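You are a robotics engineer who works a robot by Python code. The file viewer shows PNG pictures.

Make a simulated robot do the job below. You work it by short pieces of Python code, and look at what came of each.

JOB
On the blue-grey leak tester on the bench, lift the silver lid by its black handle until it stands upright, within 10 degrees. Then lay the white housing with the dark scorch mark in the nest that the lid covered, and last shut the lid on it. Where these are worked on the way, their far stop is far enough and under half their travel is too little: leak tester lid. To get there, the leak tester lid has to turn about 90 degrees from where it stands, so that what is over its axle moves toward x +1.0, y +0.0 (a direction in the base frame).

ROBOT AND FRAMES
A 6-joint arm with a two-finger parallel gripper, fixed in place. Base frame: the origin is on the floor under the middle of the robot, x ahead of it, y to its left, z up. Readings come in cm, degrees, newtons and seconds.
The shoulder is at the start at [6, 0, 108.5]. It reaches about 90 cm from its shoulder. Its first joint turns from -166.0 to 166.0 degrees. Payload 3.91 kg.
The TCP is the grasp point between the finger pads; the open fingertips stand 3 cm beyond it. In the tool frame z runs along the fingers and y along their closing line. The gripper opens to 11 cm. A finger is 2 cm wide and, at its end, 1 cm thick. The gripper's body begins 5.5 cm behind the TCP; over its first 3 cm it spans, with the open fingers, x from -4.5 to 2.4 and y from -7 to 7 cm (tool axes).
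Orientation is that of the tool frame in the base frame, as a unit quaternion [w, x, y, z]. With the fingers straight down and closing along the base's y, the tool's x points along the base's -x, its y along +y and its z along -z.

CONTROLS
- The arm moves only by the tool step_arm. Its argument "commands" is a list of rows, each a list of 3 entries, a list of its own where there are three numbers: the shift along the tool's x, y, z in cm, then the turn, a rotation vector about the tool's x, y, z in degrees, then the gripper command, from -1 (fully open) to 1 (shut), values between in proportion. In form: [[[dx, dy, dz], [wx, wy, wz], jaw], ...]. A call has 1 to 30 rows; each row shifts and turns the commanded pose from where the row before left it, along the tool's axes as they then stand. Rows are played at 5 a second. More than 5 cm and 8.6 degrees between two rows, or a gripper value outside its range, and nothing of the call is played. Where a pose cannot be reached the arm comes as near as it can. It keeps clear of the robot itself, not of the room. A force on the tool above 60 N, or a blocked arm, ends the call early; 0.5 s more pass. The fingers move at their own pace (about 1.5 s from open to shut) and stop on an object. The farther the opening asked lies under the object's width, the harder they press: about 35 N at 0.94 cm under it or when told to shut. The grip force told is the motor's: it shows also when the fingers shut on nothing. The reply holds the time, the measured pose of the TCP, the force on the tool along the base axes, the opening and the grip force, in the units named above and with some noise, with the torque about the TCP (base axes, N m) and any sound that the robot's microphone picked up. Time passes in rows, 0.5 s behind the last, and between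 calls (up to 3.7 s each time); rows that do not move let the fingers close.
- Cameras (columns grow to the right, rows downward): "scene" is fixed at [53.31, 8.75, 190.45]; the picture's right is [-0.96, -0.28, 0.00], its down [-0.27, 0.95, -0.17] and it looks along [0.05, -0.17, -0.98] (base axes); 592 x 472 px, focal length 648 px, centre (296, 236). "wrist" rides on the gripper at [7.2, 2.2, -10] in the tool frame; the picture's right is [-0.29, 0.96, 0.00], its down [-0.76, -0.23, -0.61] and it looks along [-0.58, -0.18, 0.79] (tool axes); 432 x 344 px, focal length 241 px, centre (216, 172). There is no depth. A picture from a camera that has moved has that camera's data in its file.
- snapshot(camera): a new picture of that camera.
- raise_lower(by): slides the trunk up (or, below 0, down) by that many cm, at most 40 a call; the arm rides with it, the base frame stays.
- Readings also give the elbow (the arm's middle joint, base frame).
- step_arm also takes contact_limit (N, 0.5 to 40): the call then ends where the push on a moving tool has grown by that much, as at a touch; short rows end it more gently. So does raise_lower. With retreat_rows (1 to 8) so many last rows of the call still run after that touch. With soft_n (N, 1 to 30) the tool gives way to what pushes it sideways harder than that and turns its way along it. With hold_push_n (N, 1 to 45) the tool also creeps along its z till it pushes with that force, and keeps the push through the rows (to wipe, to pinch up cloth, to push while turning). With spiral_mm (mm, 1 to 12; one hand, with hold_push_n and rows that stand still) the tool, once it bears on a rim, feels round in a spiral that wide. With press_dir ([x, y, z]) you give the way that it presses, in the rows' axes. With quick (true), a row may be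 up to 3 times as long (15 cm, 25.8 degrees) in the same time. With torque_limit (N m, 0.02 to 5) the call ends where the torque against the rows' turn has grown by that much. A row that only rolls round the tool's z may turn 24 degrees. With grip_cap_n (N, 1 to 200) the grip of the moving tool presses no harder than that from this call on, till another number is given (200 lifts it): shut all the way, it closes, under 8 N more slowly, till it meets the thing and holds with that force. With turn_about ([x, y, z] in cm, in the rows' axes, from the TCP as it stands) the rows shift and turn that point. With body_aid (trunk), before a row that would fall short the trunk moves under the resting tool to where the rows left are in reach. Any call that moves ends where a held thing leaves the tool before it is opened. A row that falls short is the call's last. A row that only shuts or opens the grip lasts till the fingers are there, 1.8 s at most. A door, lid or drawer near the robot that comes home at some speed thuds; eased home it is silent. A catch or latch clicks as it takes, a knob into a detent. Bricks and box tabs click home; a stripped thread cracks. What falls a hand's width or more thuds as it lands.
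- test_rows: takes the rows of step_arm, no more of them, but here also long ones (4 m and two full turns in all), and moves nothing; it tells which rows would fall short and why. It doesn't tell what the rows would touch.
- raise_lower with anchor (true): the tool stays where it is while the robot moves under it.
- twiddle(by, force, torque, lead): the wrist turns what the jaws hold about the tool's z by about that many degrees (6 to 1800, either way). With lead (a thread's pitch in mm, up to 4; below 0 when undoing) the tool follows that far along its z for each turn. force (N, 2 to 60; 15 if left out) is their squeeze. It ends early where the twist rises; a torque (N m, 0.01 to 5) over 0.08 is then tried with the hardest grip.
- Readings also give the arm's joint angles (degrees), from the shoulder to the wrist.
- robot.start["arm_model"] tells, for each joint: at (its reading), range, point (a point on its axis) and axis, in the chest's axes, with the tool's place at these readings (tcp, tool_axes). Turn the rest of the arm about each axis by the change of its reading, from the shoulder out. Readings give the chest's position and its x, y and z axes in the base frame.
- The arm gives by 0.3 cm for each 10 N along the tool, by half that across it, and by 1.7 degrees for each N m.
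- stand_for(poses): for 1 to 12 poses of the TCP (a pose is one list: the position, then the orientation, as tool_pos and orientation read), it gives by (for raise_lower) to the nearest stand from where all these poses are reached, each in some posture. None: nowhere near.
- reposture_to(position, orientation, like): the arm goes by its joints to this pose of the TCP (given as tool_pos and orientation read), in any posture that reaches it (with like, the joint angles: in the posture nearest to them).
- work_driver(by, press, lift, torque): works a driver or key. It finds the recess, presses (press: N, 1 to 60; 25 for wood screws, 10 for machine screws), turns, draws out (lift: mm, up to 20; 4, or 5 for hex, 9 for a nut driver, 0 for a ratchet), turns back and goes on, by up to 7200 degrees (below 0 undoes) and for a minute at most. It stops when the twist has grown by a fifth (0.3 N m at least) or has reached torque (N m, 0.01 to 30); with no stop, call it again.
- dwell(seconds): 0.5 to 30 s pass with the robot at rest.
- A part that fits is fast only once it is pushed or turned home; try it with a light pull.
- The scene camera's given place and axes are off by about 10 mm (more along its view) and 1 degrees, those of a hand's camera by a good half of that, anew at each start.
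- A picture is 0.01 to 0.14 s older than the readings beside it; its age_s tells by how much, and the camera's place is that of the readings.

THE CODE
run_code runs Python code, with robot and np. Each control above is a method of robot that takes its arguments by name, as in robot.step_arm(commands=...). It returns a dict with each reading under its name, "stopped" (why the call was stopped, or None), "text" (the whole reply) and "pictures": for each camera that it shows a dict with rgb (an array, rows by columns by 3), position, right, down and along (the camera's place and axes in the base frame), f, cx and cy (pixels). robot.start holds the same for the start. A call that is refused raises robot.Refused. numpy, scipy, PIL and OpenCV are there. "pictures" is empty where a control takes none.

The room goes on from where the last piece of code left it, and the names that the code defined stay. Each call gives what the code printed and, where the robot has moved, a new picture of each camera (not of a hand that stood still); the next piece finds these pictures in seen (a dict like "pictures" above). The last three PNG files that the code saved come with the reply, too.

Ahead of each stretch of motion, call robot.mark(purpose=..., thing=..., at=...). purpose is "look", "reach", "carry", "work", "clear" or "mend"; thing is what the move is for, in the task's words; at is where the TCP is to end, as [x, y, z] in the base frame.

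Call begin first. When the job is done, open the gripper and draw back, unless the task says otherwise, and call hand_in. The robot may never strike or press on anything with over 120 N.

Request:
begin()

```text
The code runs in /workdir/runs/start0.
clock: 0.0
tool_pos: [36.64, 15.73, 123.03]
orientation: [0.0, 0.001, 1.0, -0.001]
wrist_force: [0.9, -0.6, 0.6]
torque: [0.02, -0.01, -0.01]
opening: 10.98
grip_force: 0.1
joint angles: [-27.1, 5.7, 0.0, 81.8, 0.0, 92.5, 27.2]
elbow: [6.42, 0.16, 145.05]
trunk travel left (down, up): [-52.5, 6.5]
chest position: [0.07, 0.03, 108.56]
chest axes: [[1.0, 0.0, -0.0002], [0.0, 1.0, -0.0007], [0.0002, 0.0007, 1.0]]
at 0 s; pictures: scene, wrist
```

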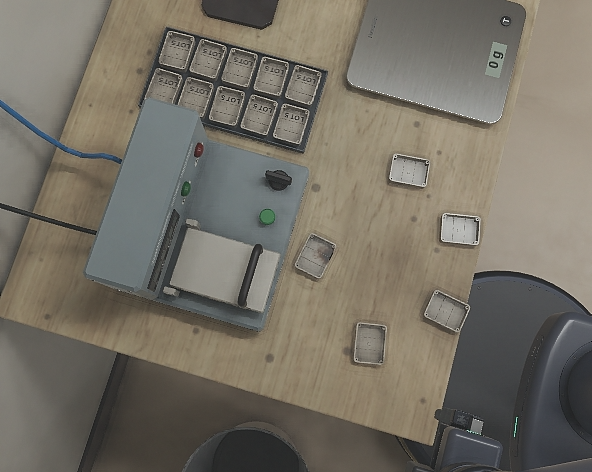

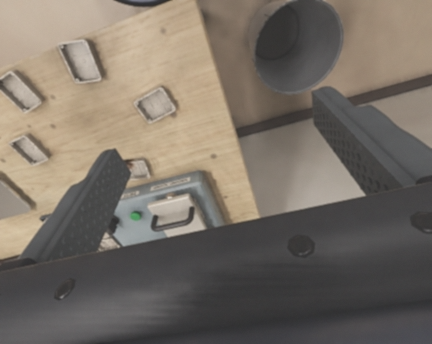

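```python
from PIL import Image
import cv2
print({k:(v if k!='pictures' else None) for k,v in robot.start.items()})
P=robot.start['pictures']
for c in P:
    print(c,{k:v for k,v in P[c].items() if k!='rgb'})
def crop(p,box,s,name):
    im=Image.fromarray(p['rgb']).crop(box); im=im.resize((im.width*s,im.height*s),Image.BICUBIC); im.save(name)
crop(P['scene'],(70,130,350,350),4,'a.png')
crop(P['scene'],(280,130,500,380),4,'b.png')
crop(P['wrist'],(0,20,280,260),4,'c.png')
```

```text
{'stopped': None, 'text': 'clock: 0.0\ntool_pos: [36.64, 15.73, 123.03]\norientation: [0.0, 0.001, 1.0, -0.001]\nwrist_force: [0.9, -0.6, 0.6]\ntorque: [0.02, -0.01, -0.01]\nopening: 10.98\ngrip_force: 0.1\njoint angles: [-27.1, 5.7, 0.0, 81.8, 0.0, 92.5, 27.2]\nelbow: [6.42, 0.16, 145.05]\ntrunk travel left (down, up): [-52.5, 6.5]\nchest position: [0.07, 0.03, 108.56]\nchest axes: [[1.0, 0.0, -0.0002], [0.0, 1.0, -0.0007], [0.0002, 0.0007, 1.0]]', 'clock': 0.0, 'tool_pos': [36.64, 15.73, 123.03], 'orientation': [0.0, 0.001, 1.0, -0.001], 'wrist_force': [0.9, -0.6, 0.6], 'torque': [0.02, -0.01, -0.01], 'opening': 10.98, 'grip_force': 0.1, 'joint angles': [-27.1, 5.7, 0.0, 81.8, 0.0, 92.5, 27.2], 'elbow': [6.42, 0.16, 145.05], 'trunk travel left (down, up)': [-52.5, 6.5], 'chest position': [0.07, 0.03, 108.56], 'chest axes': [[1.0, 0.0, -0.0002], [0.0, 1.0, -0.0007], [0.0002, 0.0007, 1.0]], 'pictures': None, 'arm_model': {'at': [-27.08, 5.67, 0.0, 81.79, -0.01, 92.52, 27.17], 'range': [[-164.0, 164.0], [-84.0, 118.0], [0.0, 0.0], [2.0, 152.0], [-164.0, 164.0], [-115.0, 115.0], [-172.0, 172.0]], 'point': [[5.98, -0.06, -16.55], [5.98, -0.08, 0.02], [6.94, 0.41, 10.88], [6.51, 0.18, 36.54], [16.2, 5.13, 34.02], [36.52, 15.52, 35.05], [36.52, 15.53, 28.05]], 'axis': [[0.0002, 0.0007, -1.0], [-0.4553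, 0.8903, 0.0005], [0.0, 0.0, 0.0], [-0.4553, 0.8903, 0.0005], [0.8895, 0.4548, 0.0448], [-0.4553, 0.8903, 0.0003], [0.0007, 0.0007, -1.0]], 'slides': [False, False, False, False, False, False, False], 'tcp': [36.53, 15.54, 14.55], 'tool_axes': [[-1.0, 0.0015, -0.0007], [0.0015, 1.0, 0.0007], [0.0007, 0.0007, -1.0]]}}
scene {'position': array([ 53.31,   8.75, 190.45]), 'right': array([-0.9604, -0.2788,  0.    ]), 'down': array([-0.2746,  0.946 , -0.1725]), 'along': array([ 0.0481, -0.1657, -0.985 ]), 'f': 648.4, 'cx': 296.0, 'cy': 236.0, 'age_s': 0.068}
wrist {'position': array([ 29.37,  17.92, 132.95]), 'right': array([ 2.899e-01,  9.570e-01, -6.000e-04]), 'down': array([ 0.7593, -0.2296,  0.6088]), 'along': array([ 0.5826, -0.1769, -0.7934]), 'f': 240.6, 'cx': 216.0, 'cy': 172.0, 'age_s': 0.055}
at 0 s; pictures: a.png, b.png, c.png
```

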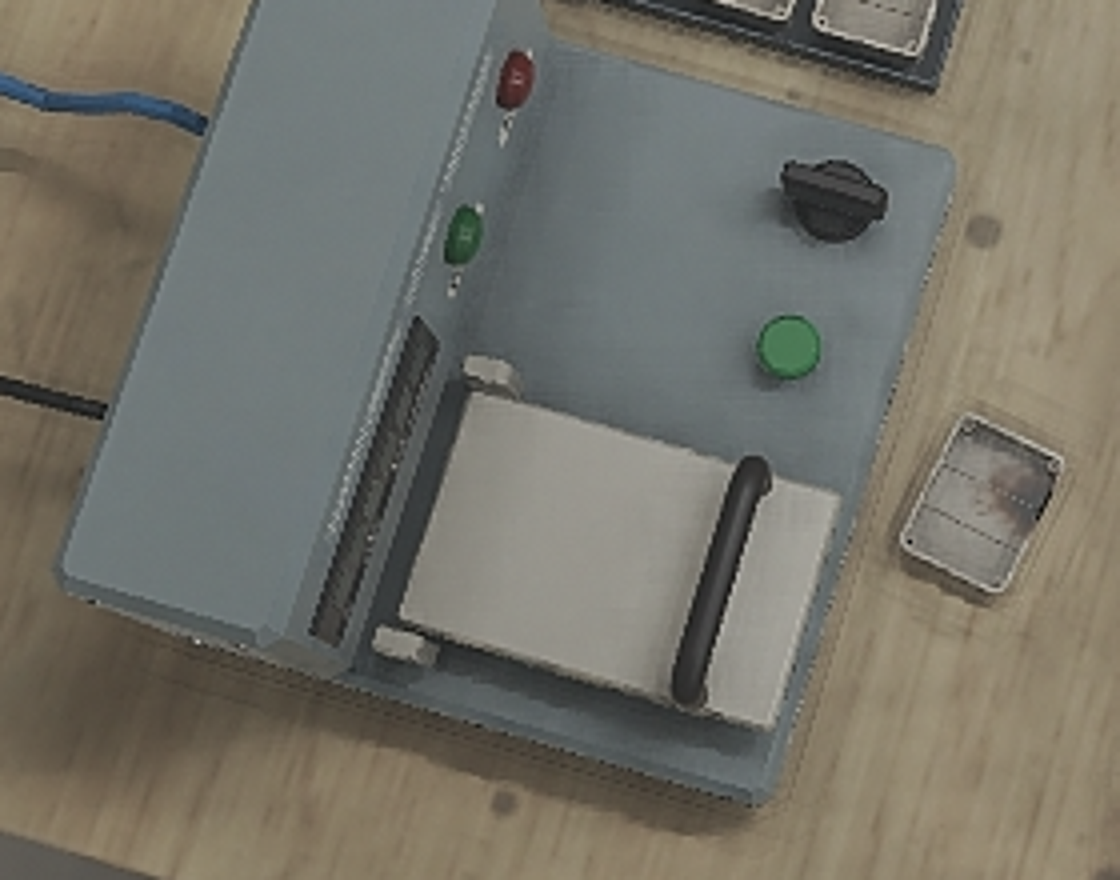

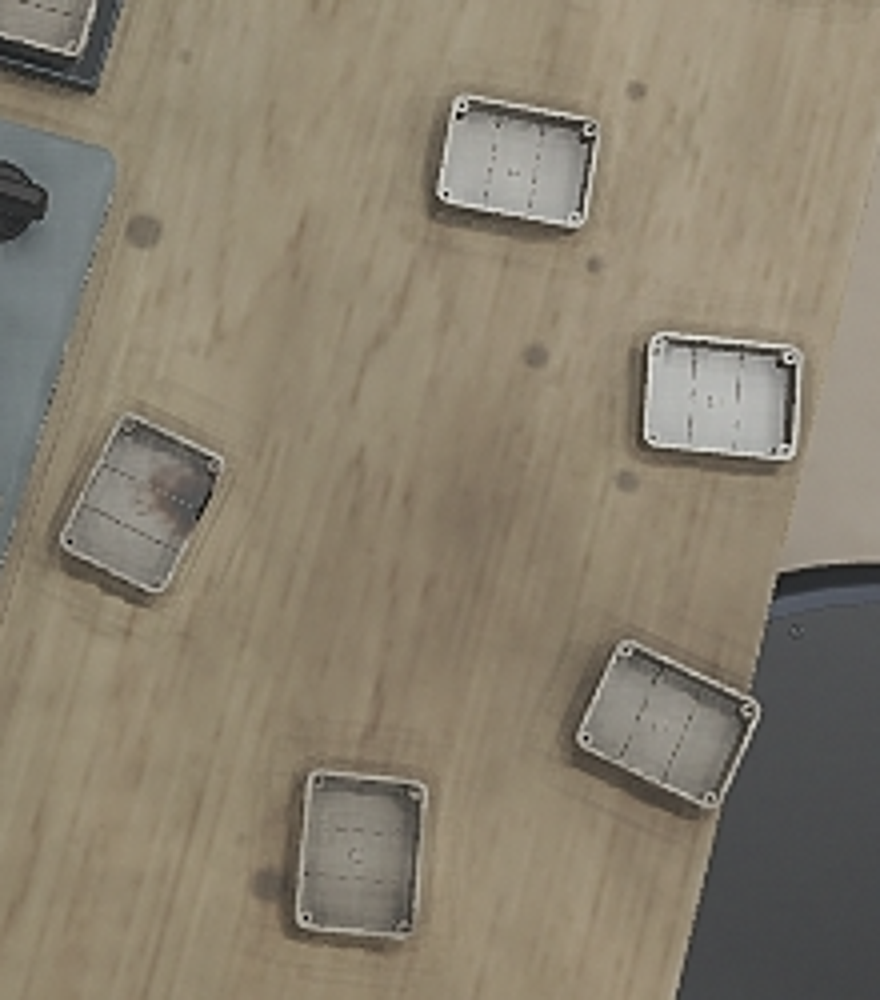

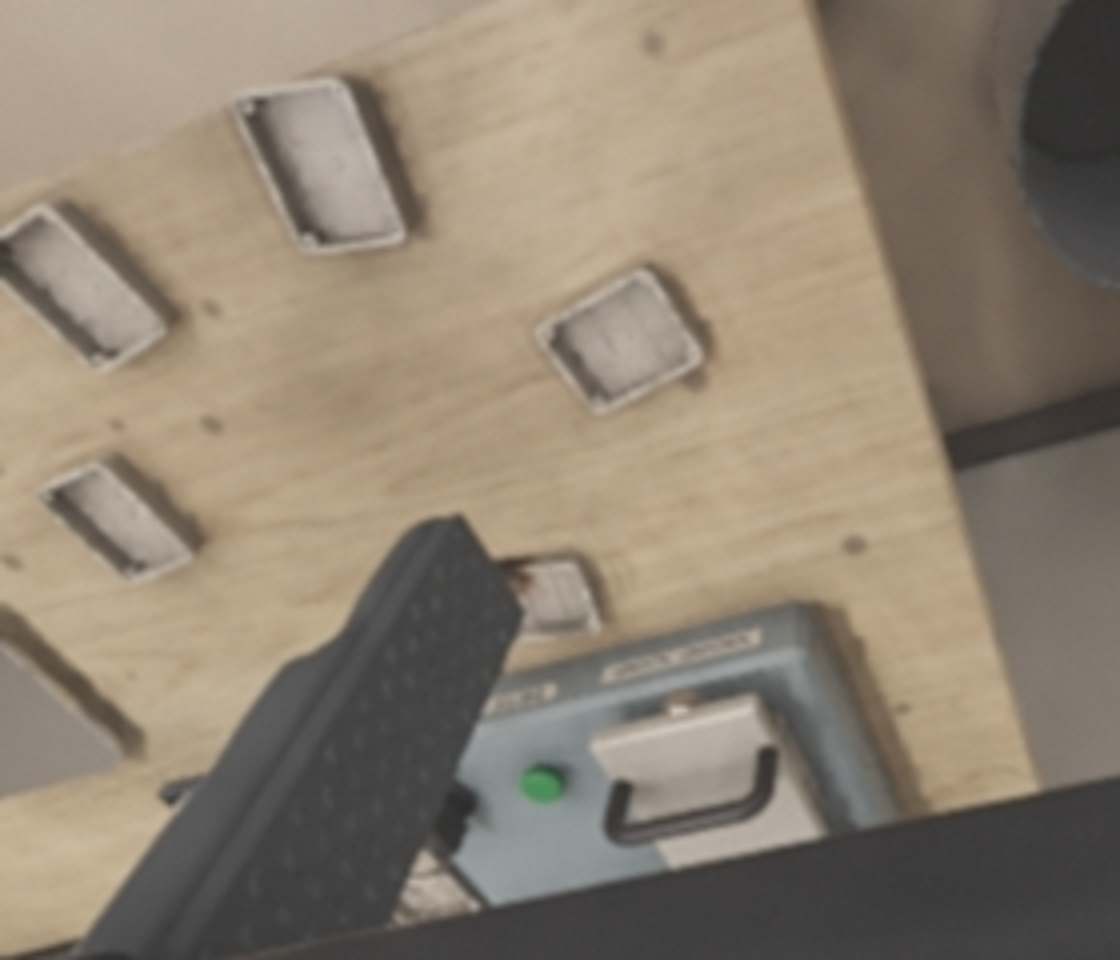

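```python
def ray(p,uv):
    d=p['along']+p['right']*(uv[0]-p['cx'])/p['f']+p['down']*(uv[1]-p['cy'])/p['f']
    return np.array(p['position'],float),d/np.linalg.norm(d)
def tri(obs):
    A=np.zeros((3,3));b=np.zeros(3);rs=[]
    for p,uv in obs:
        o,d=ray(p,uv);M=np.eye(3)-np.outer(d,d);A+=M;b+=M@o;rs.append((o,d))
    x=np.linalg.solve(A,b)
    return x,[float(np.linalg.norm(np.cross(x-o,d))) for o,d in rs]
def onz(p,uv,z):
    o,d=ray(p,uv);return o+d*(z-o[2])/d[2]
def proj(p,X):
    v=np.array(X,float)-p['position'];z=v@p['along']
    return np.array([p['cx']+p['f']*(v@p['right'])/z,p['cy']+p['f']*(v@p['down'])/z])
np.set_printoptions(precision=2,suppress=True)
S0,W0=P['scene'],P['wrist']
a=lambda u,v:(70+u/4,130+v/4); b=lambda u,v:(280+u/4,130+v/4); c=lambda u,v:(u/4,20+v/4)
pairs={'k1':(b(267,885),c(695,378)),'k2':(a(503,802),c(853,545)),'k3':(b(537,355),c(210,425)),'k4':(b(627,481),c(210,308)),'k5':(b(594,265),c(117,425)),
'green':(a(789,346),c(541,785)),'lidFL':(a(770,727),c(757,708)),'lidFR':(a(838,493),c(592,752)),
'hL':(a(688,690),c(765,800)),'hR':(a(752,470),c(615,835)),'D1':(b(305,770),c(600,412)),'D2':(b(428,778),c(535,335)),'D3':(b(412,940),c(645,268)),'D4':(b(295,932),c(705,355)),
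'sc1':(b(158,595),c(580,560)),'sc2':(b(60,545),c(600,630))}
for k,(s,w) in pairs.items():
    print(k,*tri([(S0,s),(W0,w)]))
crop(S0,(150,200,300,340),7,'a.png')
crop(W0,(110,140,240,250),8,'c.png')
```

```text
k1 [45.36  6.   91.53] [1.0275100928041458, 1.0275100928041432]
k2 [70.56  7.73 70.44] [3.1260886775818277, 3.12608867758182]
k3 [ 40.64 -15.77  93.11] [0.9150051088310801, 0.9150051088310878]
k4 [ 36.13 -11.93  93.32] [0.9392040230779135, 0.9392040230779157]
k5 [ 39.41 -19.74  93.23] [0.9055494493606107, 0.9055494493605984]
green [62.13 -9.2  97.75] [0.9192121029332593, 0.919212102933251]
lidFL [58.95  4.34 99.01] [0.7731741340993098, 0.7731741340993137]
lidFR [58.84 -4.16 99.73] [0.8130201879535568, 0.8130201879535565]
hL [ 61.76   4.03 102.37] [0.798950348282713, 0.7989503482827119]
hR [ 61.74  -3.69 102.67] [0.7809669819895239, 0.7809669819895343]
D1 [45.15  1.63 92.95] [1.012257263159369, 1.0122572631593734]
D2 [40.8   0.85 93.85] [0.890657779232816, 0.8906577792328249]
D3 [39.75  6.49 93.39] [1.0712877078141283, 1.071287707814132]
D4 [43.99  7.33 92.97] [1.088343742494572, 1.0883437424945719]
sc1 [52.27 -3.12 92.81] [0.9389129688008376, 0.9389129688008253]
sc2 [56.36 -3.89 93.29] [0.957033261276444, 0.957033261276444]
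at 0 s; pictures: a.png, c.png
```

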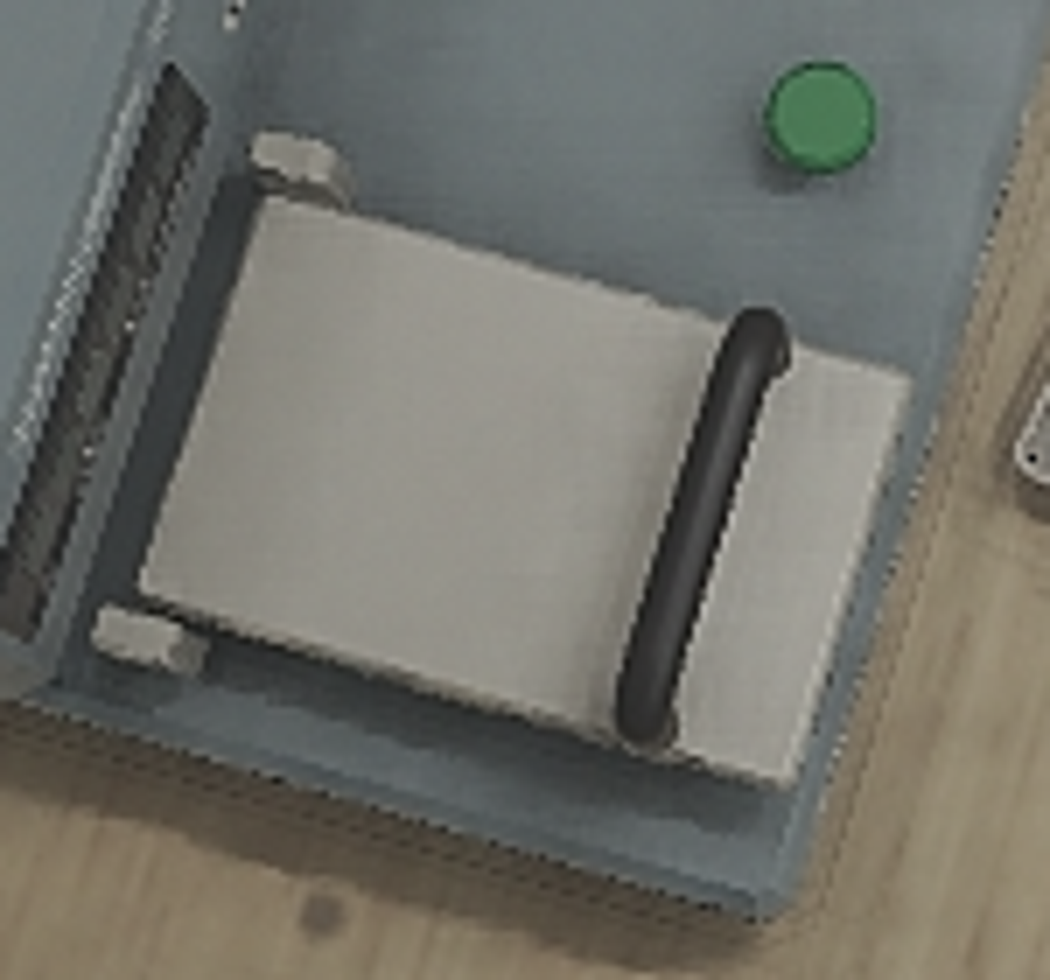

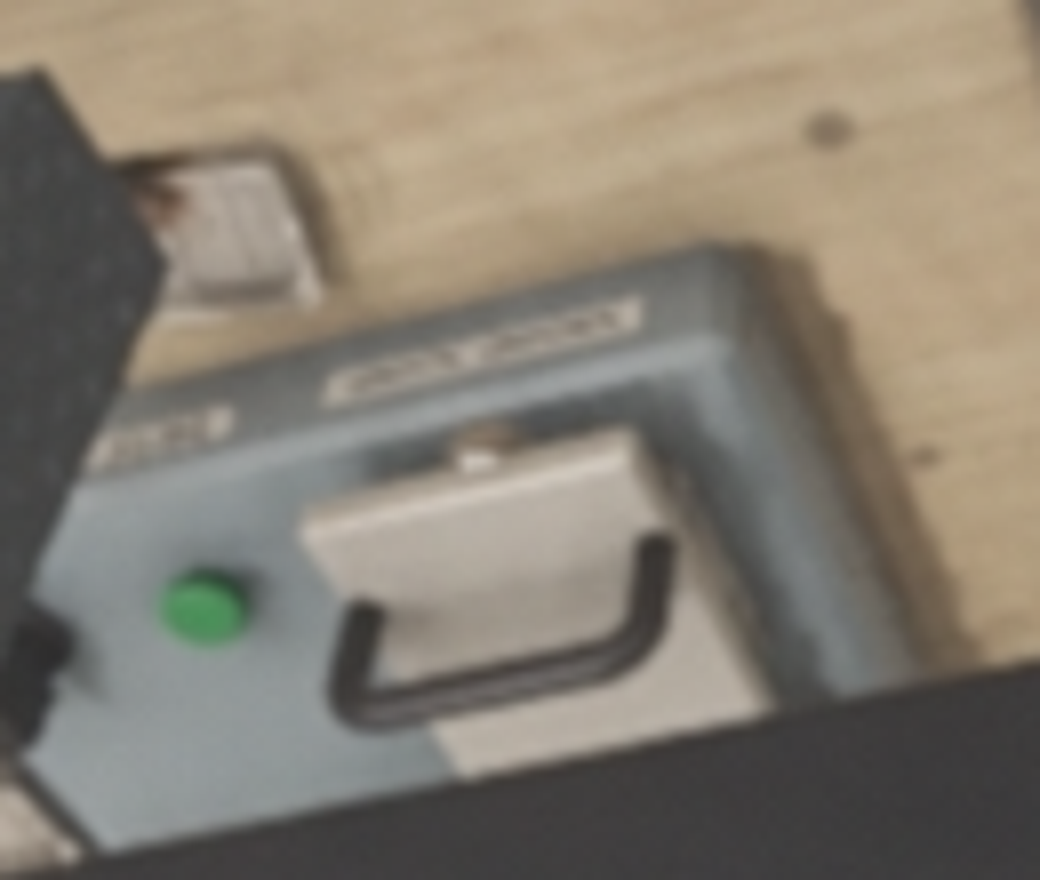

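```python
from scipy.spatial.transform import Rotation as Rot
crop(W0,(0,60,432,280),3,'c.png')
crop(S0,(400,370,560,472),6,'a.png')
def Rq(q): return Rot.from_quat([q[1],q[2],q[3],q[0]]).as_matrix()
def qR(R):
    q=Rot.from_matrix(R).as_quat(); return [float(q[3]),float(q[0]),float(q[1]),float(q[2])]
def Rlid(phi,yaw=0):
    f=np.radians(phi); z=np.array([np.sin(f),0,-np.cos(f)]); x=np.array([0,1.,0]); y=np.cross(z,x)
    return Rot.from_euler('z',yaw,degrees=True).as_matrix()@np.c_[x,y,z]
for k,uv,z in [('brL',(150+140/7,200+635/7),99.5),('brR',(150+293/7,200+152/7),99.5),('rearL',(150+140/7,200+590/7),99.3),('rearR',(150+265/7,200+200/7),99.3),('FL',(150+792/7,200+780/7),99.3),('FR',(150+910/7,200+380/7),99.3),('hL',(150+645/7,200+710/7),102.5),('hR',(150+757/7,200+335/7),102.5),('cons',a(270,630),105),('cons2',a(60,570),105),('consbase',a(350,672),96)]:
    print(k,onz(S0,uv,z))
for phi in [0,5,10,15,20]:
    for x in [75,76,77,78]:
        try: r=robot.stand_for(poses=[[x,0,111]+qR(Rlid(phi))]); print(phi,x,r['text'][:200])
        except Exception as e: print(e)
```

```text
brL [72.56  5.87 99.5 ]
brR [72.63 -4.39 99.5 ]
rearL [72.88  5.   99.3 ]
rearR [72.91 -3.31 99.3 ]
FL [59.19  4.98 99.3 ]
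FR [59.21 -3.42 99.3 ]
hL [ 62.1    4.62 102.5 ]
hR [ 62.13  -3.01 102.5 ]
cons [ 75.65   6.83 105.  ]
cons2 [ 82.96   6.88 105.  ]
consbase [74.72  7.27 96.  ]
0 75 by: None
0 76 by: None
0 77 by: None
0 78 by: None
5 75 by: None
5 76 by: None
5 77 by: None
5 78 by: None
10 75 by: None
10 76 by: None
10 77 by: None
10 78 by: None
15 75 by: None
15 76 by: None
15 77 by: None
15 78 by: None
20 75 by: 0.0
20 76 by: None
20 77 by: None
20 78 by: None
at 0 s; pictures: scene, wrist, c.png, a.png
```

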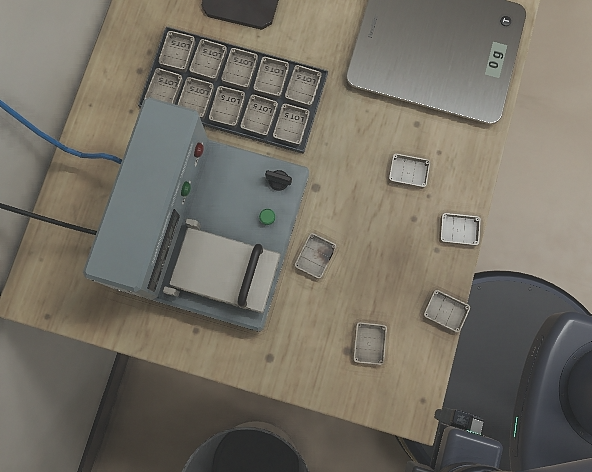

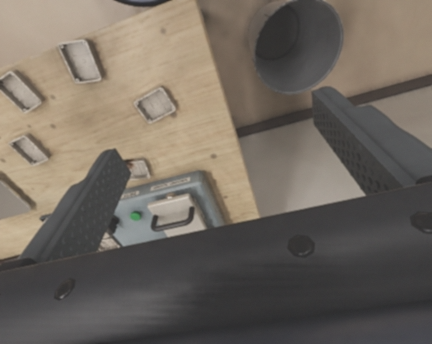

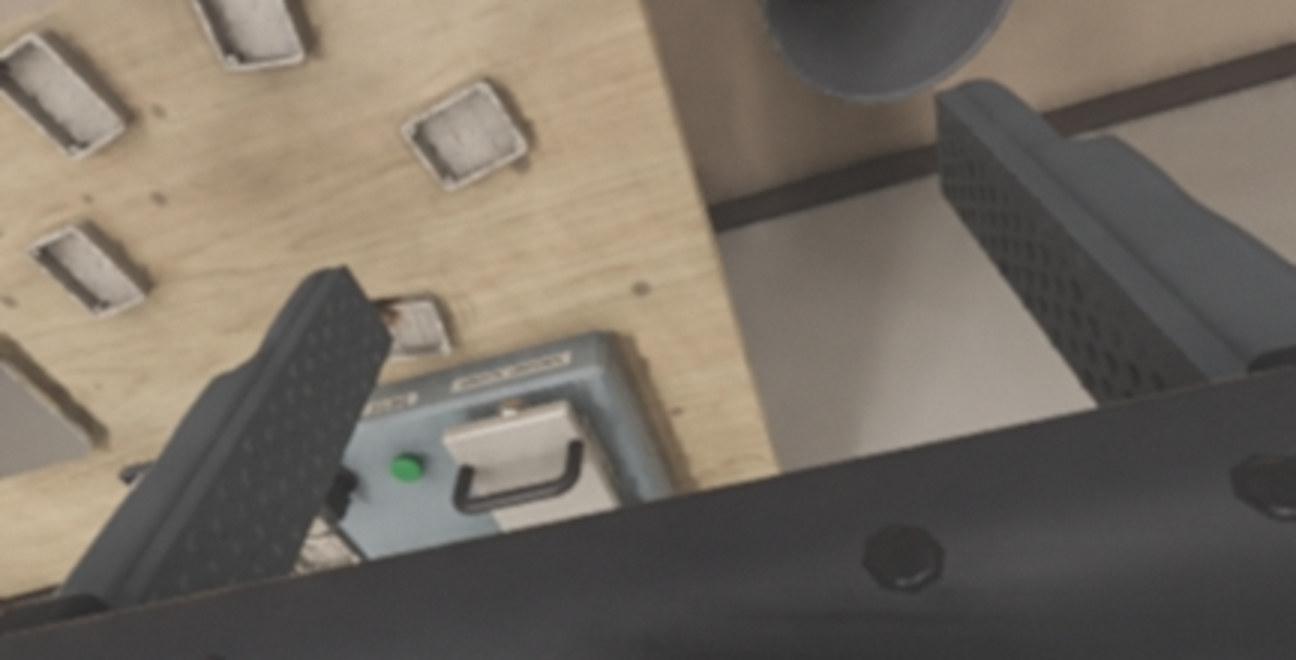

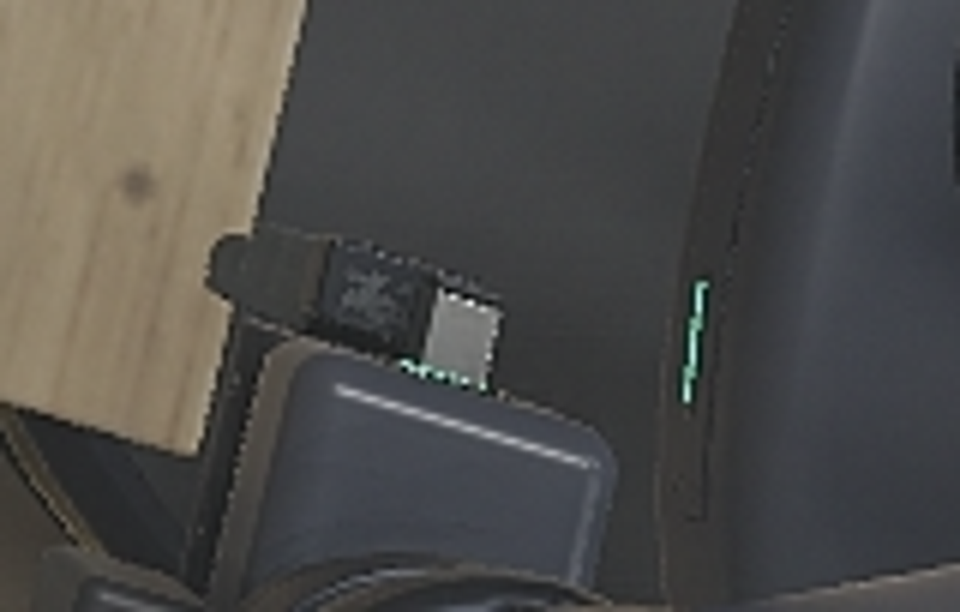

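```python
cur=dict(robot.start)
def pose(r=None):
    r=r or cur; return np.array(r['tool_pos'],float),Rq(r['orientation'])
def row(p0,R0,p1,R1,jaw):
    return [list(map(float,R0.T@(np.array(p1)-p0))),list(map(float,np.degrees(Rot.from_matrix(R0.T@R1).as_rotvec()))),float(jaw)]
p0,R0=pose()
for phi,x,z in [(0,75,111),(10,75,111),(10,76.5,111),(15,76.5,111),(20,76.5,111),(25,76.5,111),(30,76.5,111)]:
    r=robot.test_rows(commands=[row(p0,R0,[x,0,z],Rlid(phi),0)]); print(phi,x,z,r['text'])
# finger profile on tool plane x=+1
def ontool(p,r,uv,ax,val):
    pp,R=pose(r); o,d=ray(p,uv); o=R.T@(o-pp); d=R.T@d; return o+d*(val-o[ax])/d[ax]
for uv in [(936,95),(975,80),(1005,92),(1062,137),(1115,137),(1160,170),(1200,215),(1295,268),(1215,385),(1250,365)]:
    print(uv,ontool(W0,cur,(uv[0]/3,60+uv[1]/3),0,1.0))
for uv in [(345,265),(310,275),(255,355),(215,380),(60,595)]:
    print(uv,ontool(W0,cur,(uv[0]/3,60+uv[1]/3),0,1.0))
print(ontool(W0,cur,(392/3,60+340/3),0,-1.0),ontool(W0,cur,(942/3,60+190/3),0,-1.0))
```

```text
0 75 111 would fall short: row 1 (row 1: joint 3 at its end (1 is at the shoulder); short by 3.5 cm and 7.0 degrees; no clear posture reaches the last pose from here; it does with the tool turned by [0.0, -30.0, 0.0] degrees about the base axes; with body_aid the robot looks for a place from which the rows are in reach)
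10 75 111 every row is in reach
10 76.5 111 would fall short: row 1 (row 1: joint 3 at its end (1 is at the shoulder); short by 0.7 cm and 1.0 degrees; the last pose is in reach with the trunk moved by 5.0 cm; with body_aid the robot looks for a place from which the rows are in reach)
15 76.5 111 every row is in reach
20 76.5 111 every row is in reach
25 76.5 111 every row is in reach
30 76.5 111 every row is in reach
(936, 95) [1.   6.17 4.15]
(975, 80) [1.   6.97 4.33]
(1005, 92) [1.   7.2  3.45]
(1062, 137) [1.   7.26 1.27]
(1115, 137) [1.   7.86 0.84]
(1160, 170) [ 1.    7.87 -0.37]
(1200, 215) [ 1.    7.69 -1.62]
(1295, 268) [ 1.    7.91 -2.99]
(1215, 385) [ 1.    6.26 -4.45]
(1250, 365) [ 1.    6.68 -4.28]
(345, 265) [ 1.   -6.81  3.91]
(310, 275) [ 1.  -7.7  3.9]
(255, 355) [ 1.   -7.71  1.02]
(215, 380) [ 1.   -8.33  0.49]
(60, 595) [ 1.   -8.32 -4.1 ]
[-1.   -6.63  3.57] [-1.    6.13  3.95]
at 0 s; pictures: scene, wrist
```

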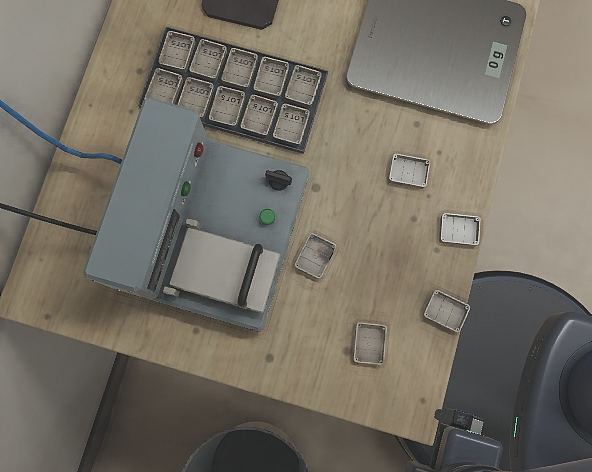

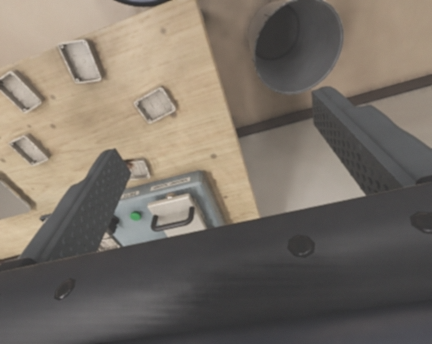

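```python
from scipy.spatial.transform import Slerp
views=[('S',S0,robot.start),('W',W0,robot.start)]
cmd={'p':pose()[0],'R':pose()[1],'jaw':-1.0}
J=lambda w:1-2*w/11.0
def rows_through(wps,step=3.0,ang=6.5,ease=True):
    # wps: list of (p,R,jaw); resampled evenly with eased ends
    pts=[(cmd['p'],cmd['R'],cmd['jaw'])]+[(np.array(p,float),R,j) for p,R,j in wps]
    L=[0]
    for A,B in zip(pts[:-1],pts[1:]):
        L.append(L[-1]+max(np.linalg.norm(B[0]-A[0])/step,np.degrees(Rot.from_matrix(A[1].T@B[1]).magnitude())/ang,1e-6))
    L=np.array(L); n=int(np.ceil(L[-1]))+(2 if ease and L[-1]>2 else 0); n=max(n,1)
    w=np.ones(n)
    if ease and n>=4: w[0]=w[-1]=0.35; w[1]=w[-2]=0.75
    s=np.cumsum(w)/w.sum()*L[-1]; s[-1]=L[-1]
    sl=Slerp(L,Rot.from_matrix(np.array([q[1] for q in pts])))
    out=[];pp,RR=cmd['p'],cmd['R']
    for t in s:
        p=np.array([np.interp(t,L,[q[0][i] for q in pts]) for i in range(3)]); R=sl(min(t,L[-1])).as_matrix(); j=np.interp(t,L,[q[2] for q in pts])
        out.append(row(pp,RR,p,R,j)); pp,RR=p,R
    return out,pts[-1]
def go(wps,step=3.0,ang=6.5,ease=True,hold=0,**kw):
    global cur
    rows,last=rows_through(wps,step,ang,ease)
    rows+=[[[0,0,0],[0,0,0],float(last[2])]]*hold
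    r=robot.step_arm(commands=rows,**kw); cur=r
    if r['stopped']: cmd['p'],cmd['R']=pose(r); cmd['jaw']=last[2]
    else: cmd['p'],cmd['R'],cmd['jaw']=last
    print(len(rows),'rows;',r['text']); p,R=pose(r)
    print('err',p-last[0],np.degrees(Rot.from_matrix(R@last[1].T).as_rotvec()))
    return r
def snap():
    w=robot.snapshot(camera='wrist'); s=robot.snapshot(camera='scene'); return w['pictures']['wrist'],s['pictures']['scene']
pre=np.array([55.0,0.5,110.5]); Rpre=Rlid(45)
mid=cmd['p']+0.55*(pre-cmd['p']); Rmid=Slerp([0,1],Rot.from_matrix([cmd['R'],Rpre]))(0.55).as_matrix()
print(robot.test_rows(commands=rows_through([(mid,Rmid,J(7)),(pre,Rpre,J(3.2))])[0])['text'])
robot.mark(purpose='reach',thing='black handle of the leak tester lid',at=list(map(float,mid)))
r1=go([(mid,Rmid,J(7))])
W1,S1=snap()
crop(W1,(0,0,432,344),3,'c.png')
```

```text
every row is in reach
11 rows; clock: 3.0
tool_pos: [46.79, 7.39, 116.11]
orientation: [0.161, 0.393, 0.891, 0.161]
wrist_force: [0.5, 0.3, 0.6]
torque: [0.01, -0.04, -0.03]
opening: 7.0
grip_force: 0.0
joint angles: [-7.0, 5.4, 0.0, 97.8, 8.1, 51.4, 51.1]
elbow: [6.59, 0.39, 145.2]
joints allow a turn about the tool's z of: [120.0, -220.0]
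trunk travel left (down, up): [-52.5, 6.5]
chest position: [0.08, 0.01, 108.56]
chest axes: [[1.0, 0.0, -0.0003], [0.0, 1.0, -0.0005], [0.0003, 0.0005, 1.0]]
err [ 0.05  0.04 -0.03] [-0.05  0.22  0.04]
at 3 s; pictures: scene, wrist, c.png
```

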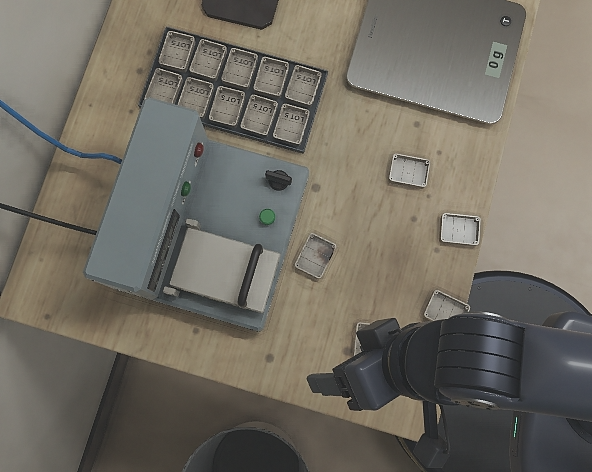

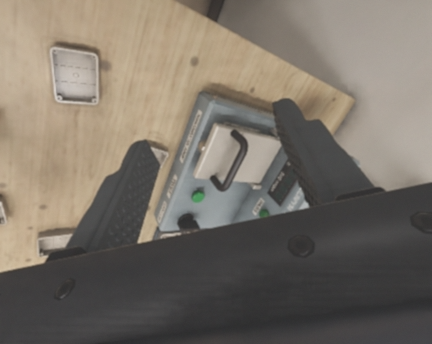

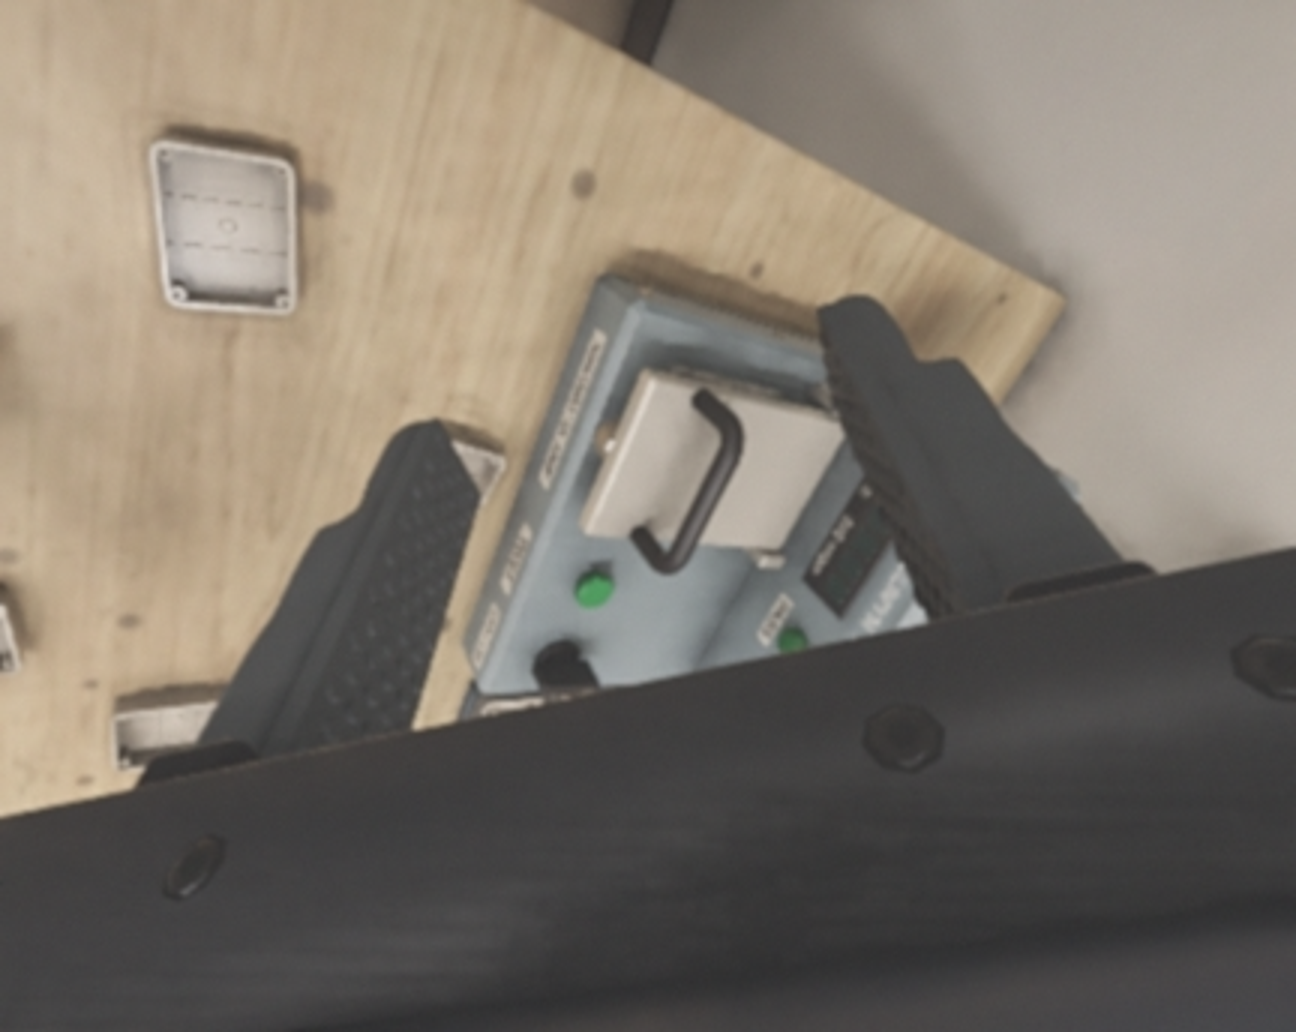

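```python
def avg(cam,n=5):
    rs=[robot.snapshot(camera=cam) for _ in range(n)]; ps=[r['pictures'][cam] for r in rs]
    p=dict(ps[-1]); p['rgb']=np.mean([q['rgb'].astype(float) for q in ps],0).round().astype(np.uint8)
    for k in ['position','right','down','along']: p[k]=np.mean([q[k] for q in ps],0)
    return p
W1=avg('wrist'); S1=avg('scene')
robot.mark(purpose='reach',thing='black handle of the leak tester lid',at=list(map(float,pre)))
r2=go([(pre,Rpre,J(4.0))])
W2=avg('wrist'); S2=avg('scene')
crop(W2,(0,0,432,344),3,'c.png')
```

```text
9 rows; clock: 6.4
tool_pos: [54.9, 0.31, 110.42]
orientation: [0.271, 0.655, 0.653, 0.269]
wrist_force: [0.3, -0.5, 0.2]
torque: [-0.01, 0.0, -0.02]
opening: 4.01
grip_force: 0.1
joint angles: [-0.5, 15.4, 0.0, 104.5, -1.8, 15.2, 92.1]
elbow: [13.05, 0.12, 144.48]
joints allow a turn about the tool's z of: [80.0, -260.0]
trunk travel left (down, up): [-52.5, 6.5]
chest position: [0.1, -0.0, 108.56]
chest axes: [[1.0, 0.0, -0.0004], [0.0, 1.0, -0.0004], [0.0004, 0.0004, 1.0]]
err [-0.1  -0.19 -0.08] [-0.09  0.13 -0.21]
at 6 s; pictures: scene, wrist, c.png
```

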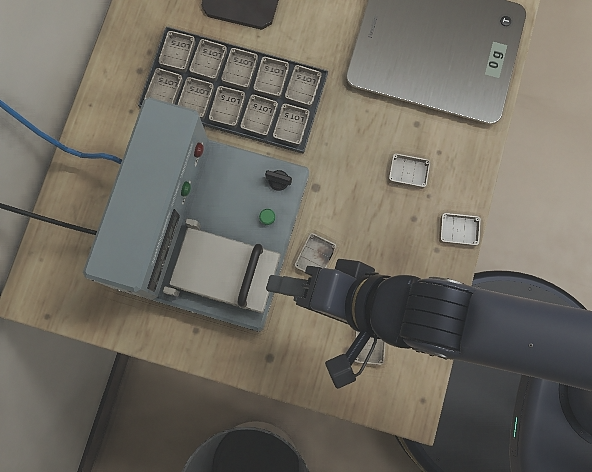

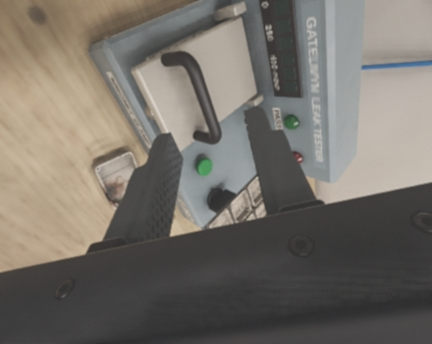

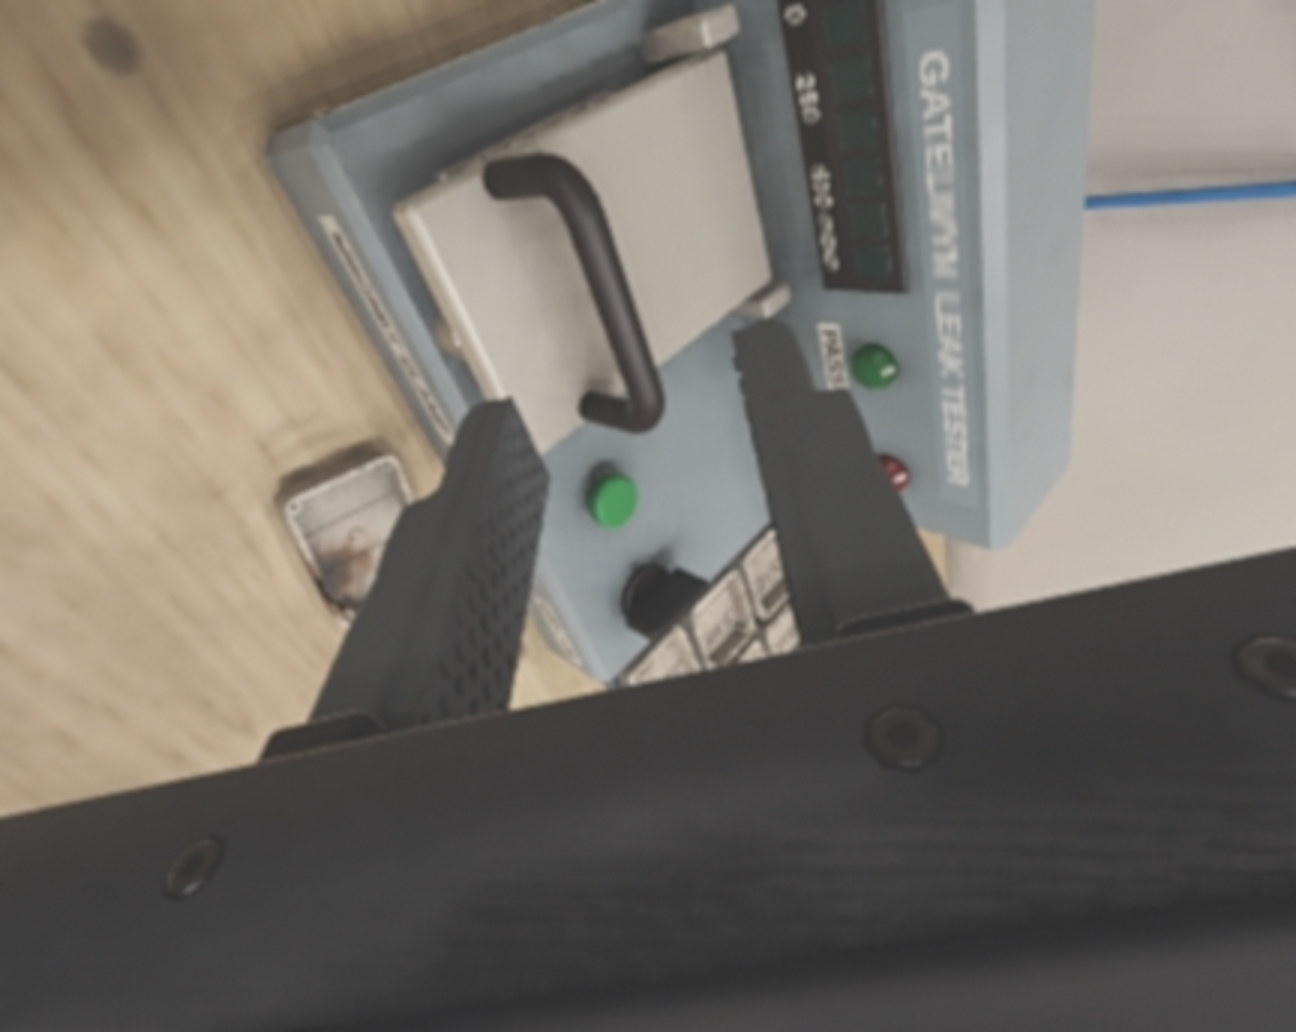

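```python
from PIL import ImageDraw
def gcrop(p,box,s,name,marks=None,gain=1.0,g=10):
    im=Image.fromarray(np.clip(p['rgb']*gain,0,255).astype(np.uint8)).crop(box); im=im.resize((im.width*s,im.height*s),Image.BICUBIC); d=ImageDraw.Draw(im)
    for x in range((box[0]//g+1)*g,box[2],g):
        d.line([((x-box[0])*s,0),((x-box[0])*s,8)],fill=(255,0,0)); d.text(((x-box[0])*s-8,9),str(x),fill=(255,0,0))
    for y in range((box[1]//g+1)*g,box[3],g):
        d.line([(0,(y-box[1])*s),(8,(y-box[1])*s)],fill=(255,0,0)); d.text((10,(y-box[1])*s-5),str(y),fill=(255,0,0))
    for m in (marks or []):
        u,v=(m[0]-box[0])*s,(m[1]-box[1])*s; col=m[2] if len(m)>2 else (255,0,255)
        d.line([(u-4,v),(u+4,v)],fill=col); d.line([(u,v-4),(u,v+4)],fill=col)
    im.save(name)
gcrop(W2,(80,0,310,200),6,'a.png')
gcrop(W1,(130,50,330,240),6,'b.png')
Sa=dict(S1); Sa['rgb']=np.mean([S0['rgb'],S1['rgb']],0)
gcrop(S1,(140,170,340,370),6,'c.png',gain=1.3)
```

```text
at 6 s; pictures: a.png, b.png, c.png
```

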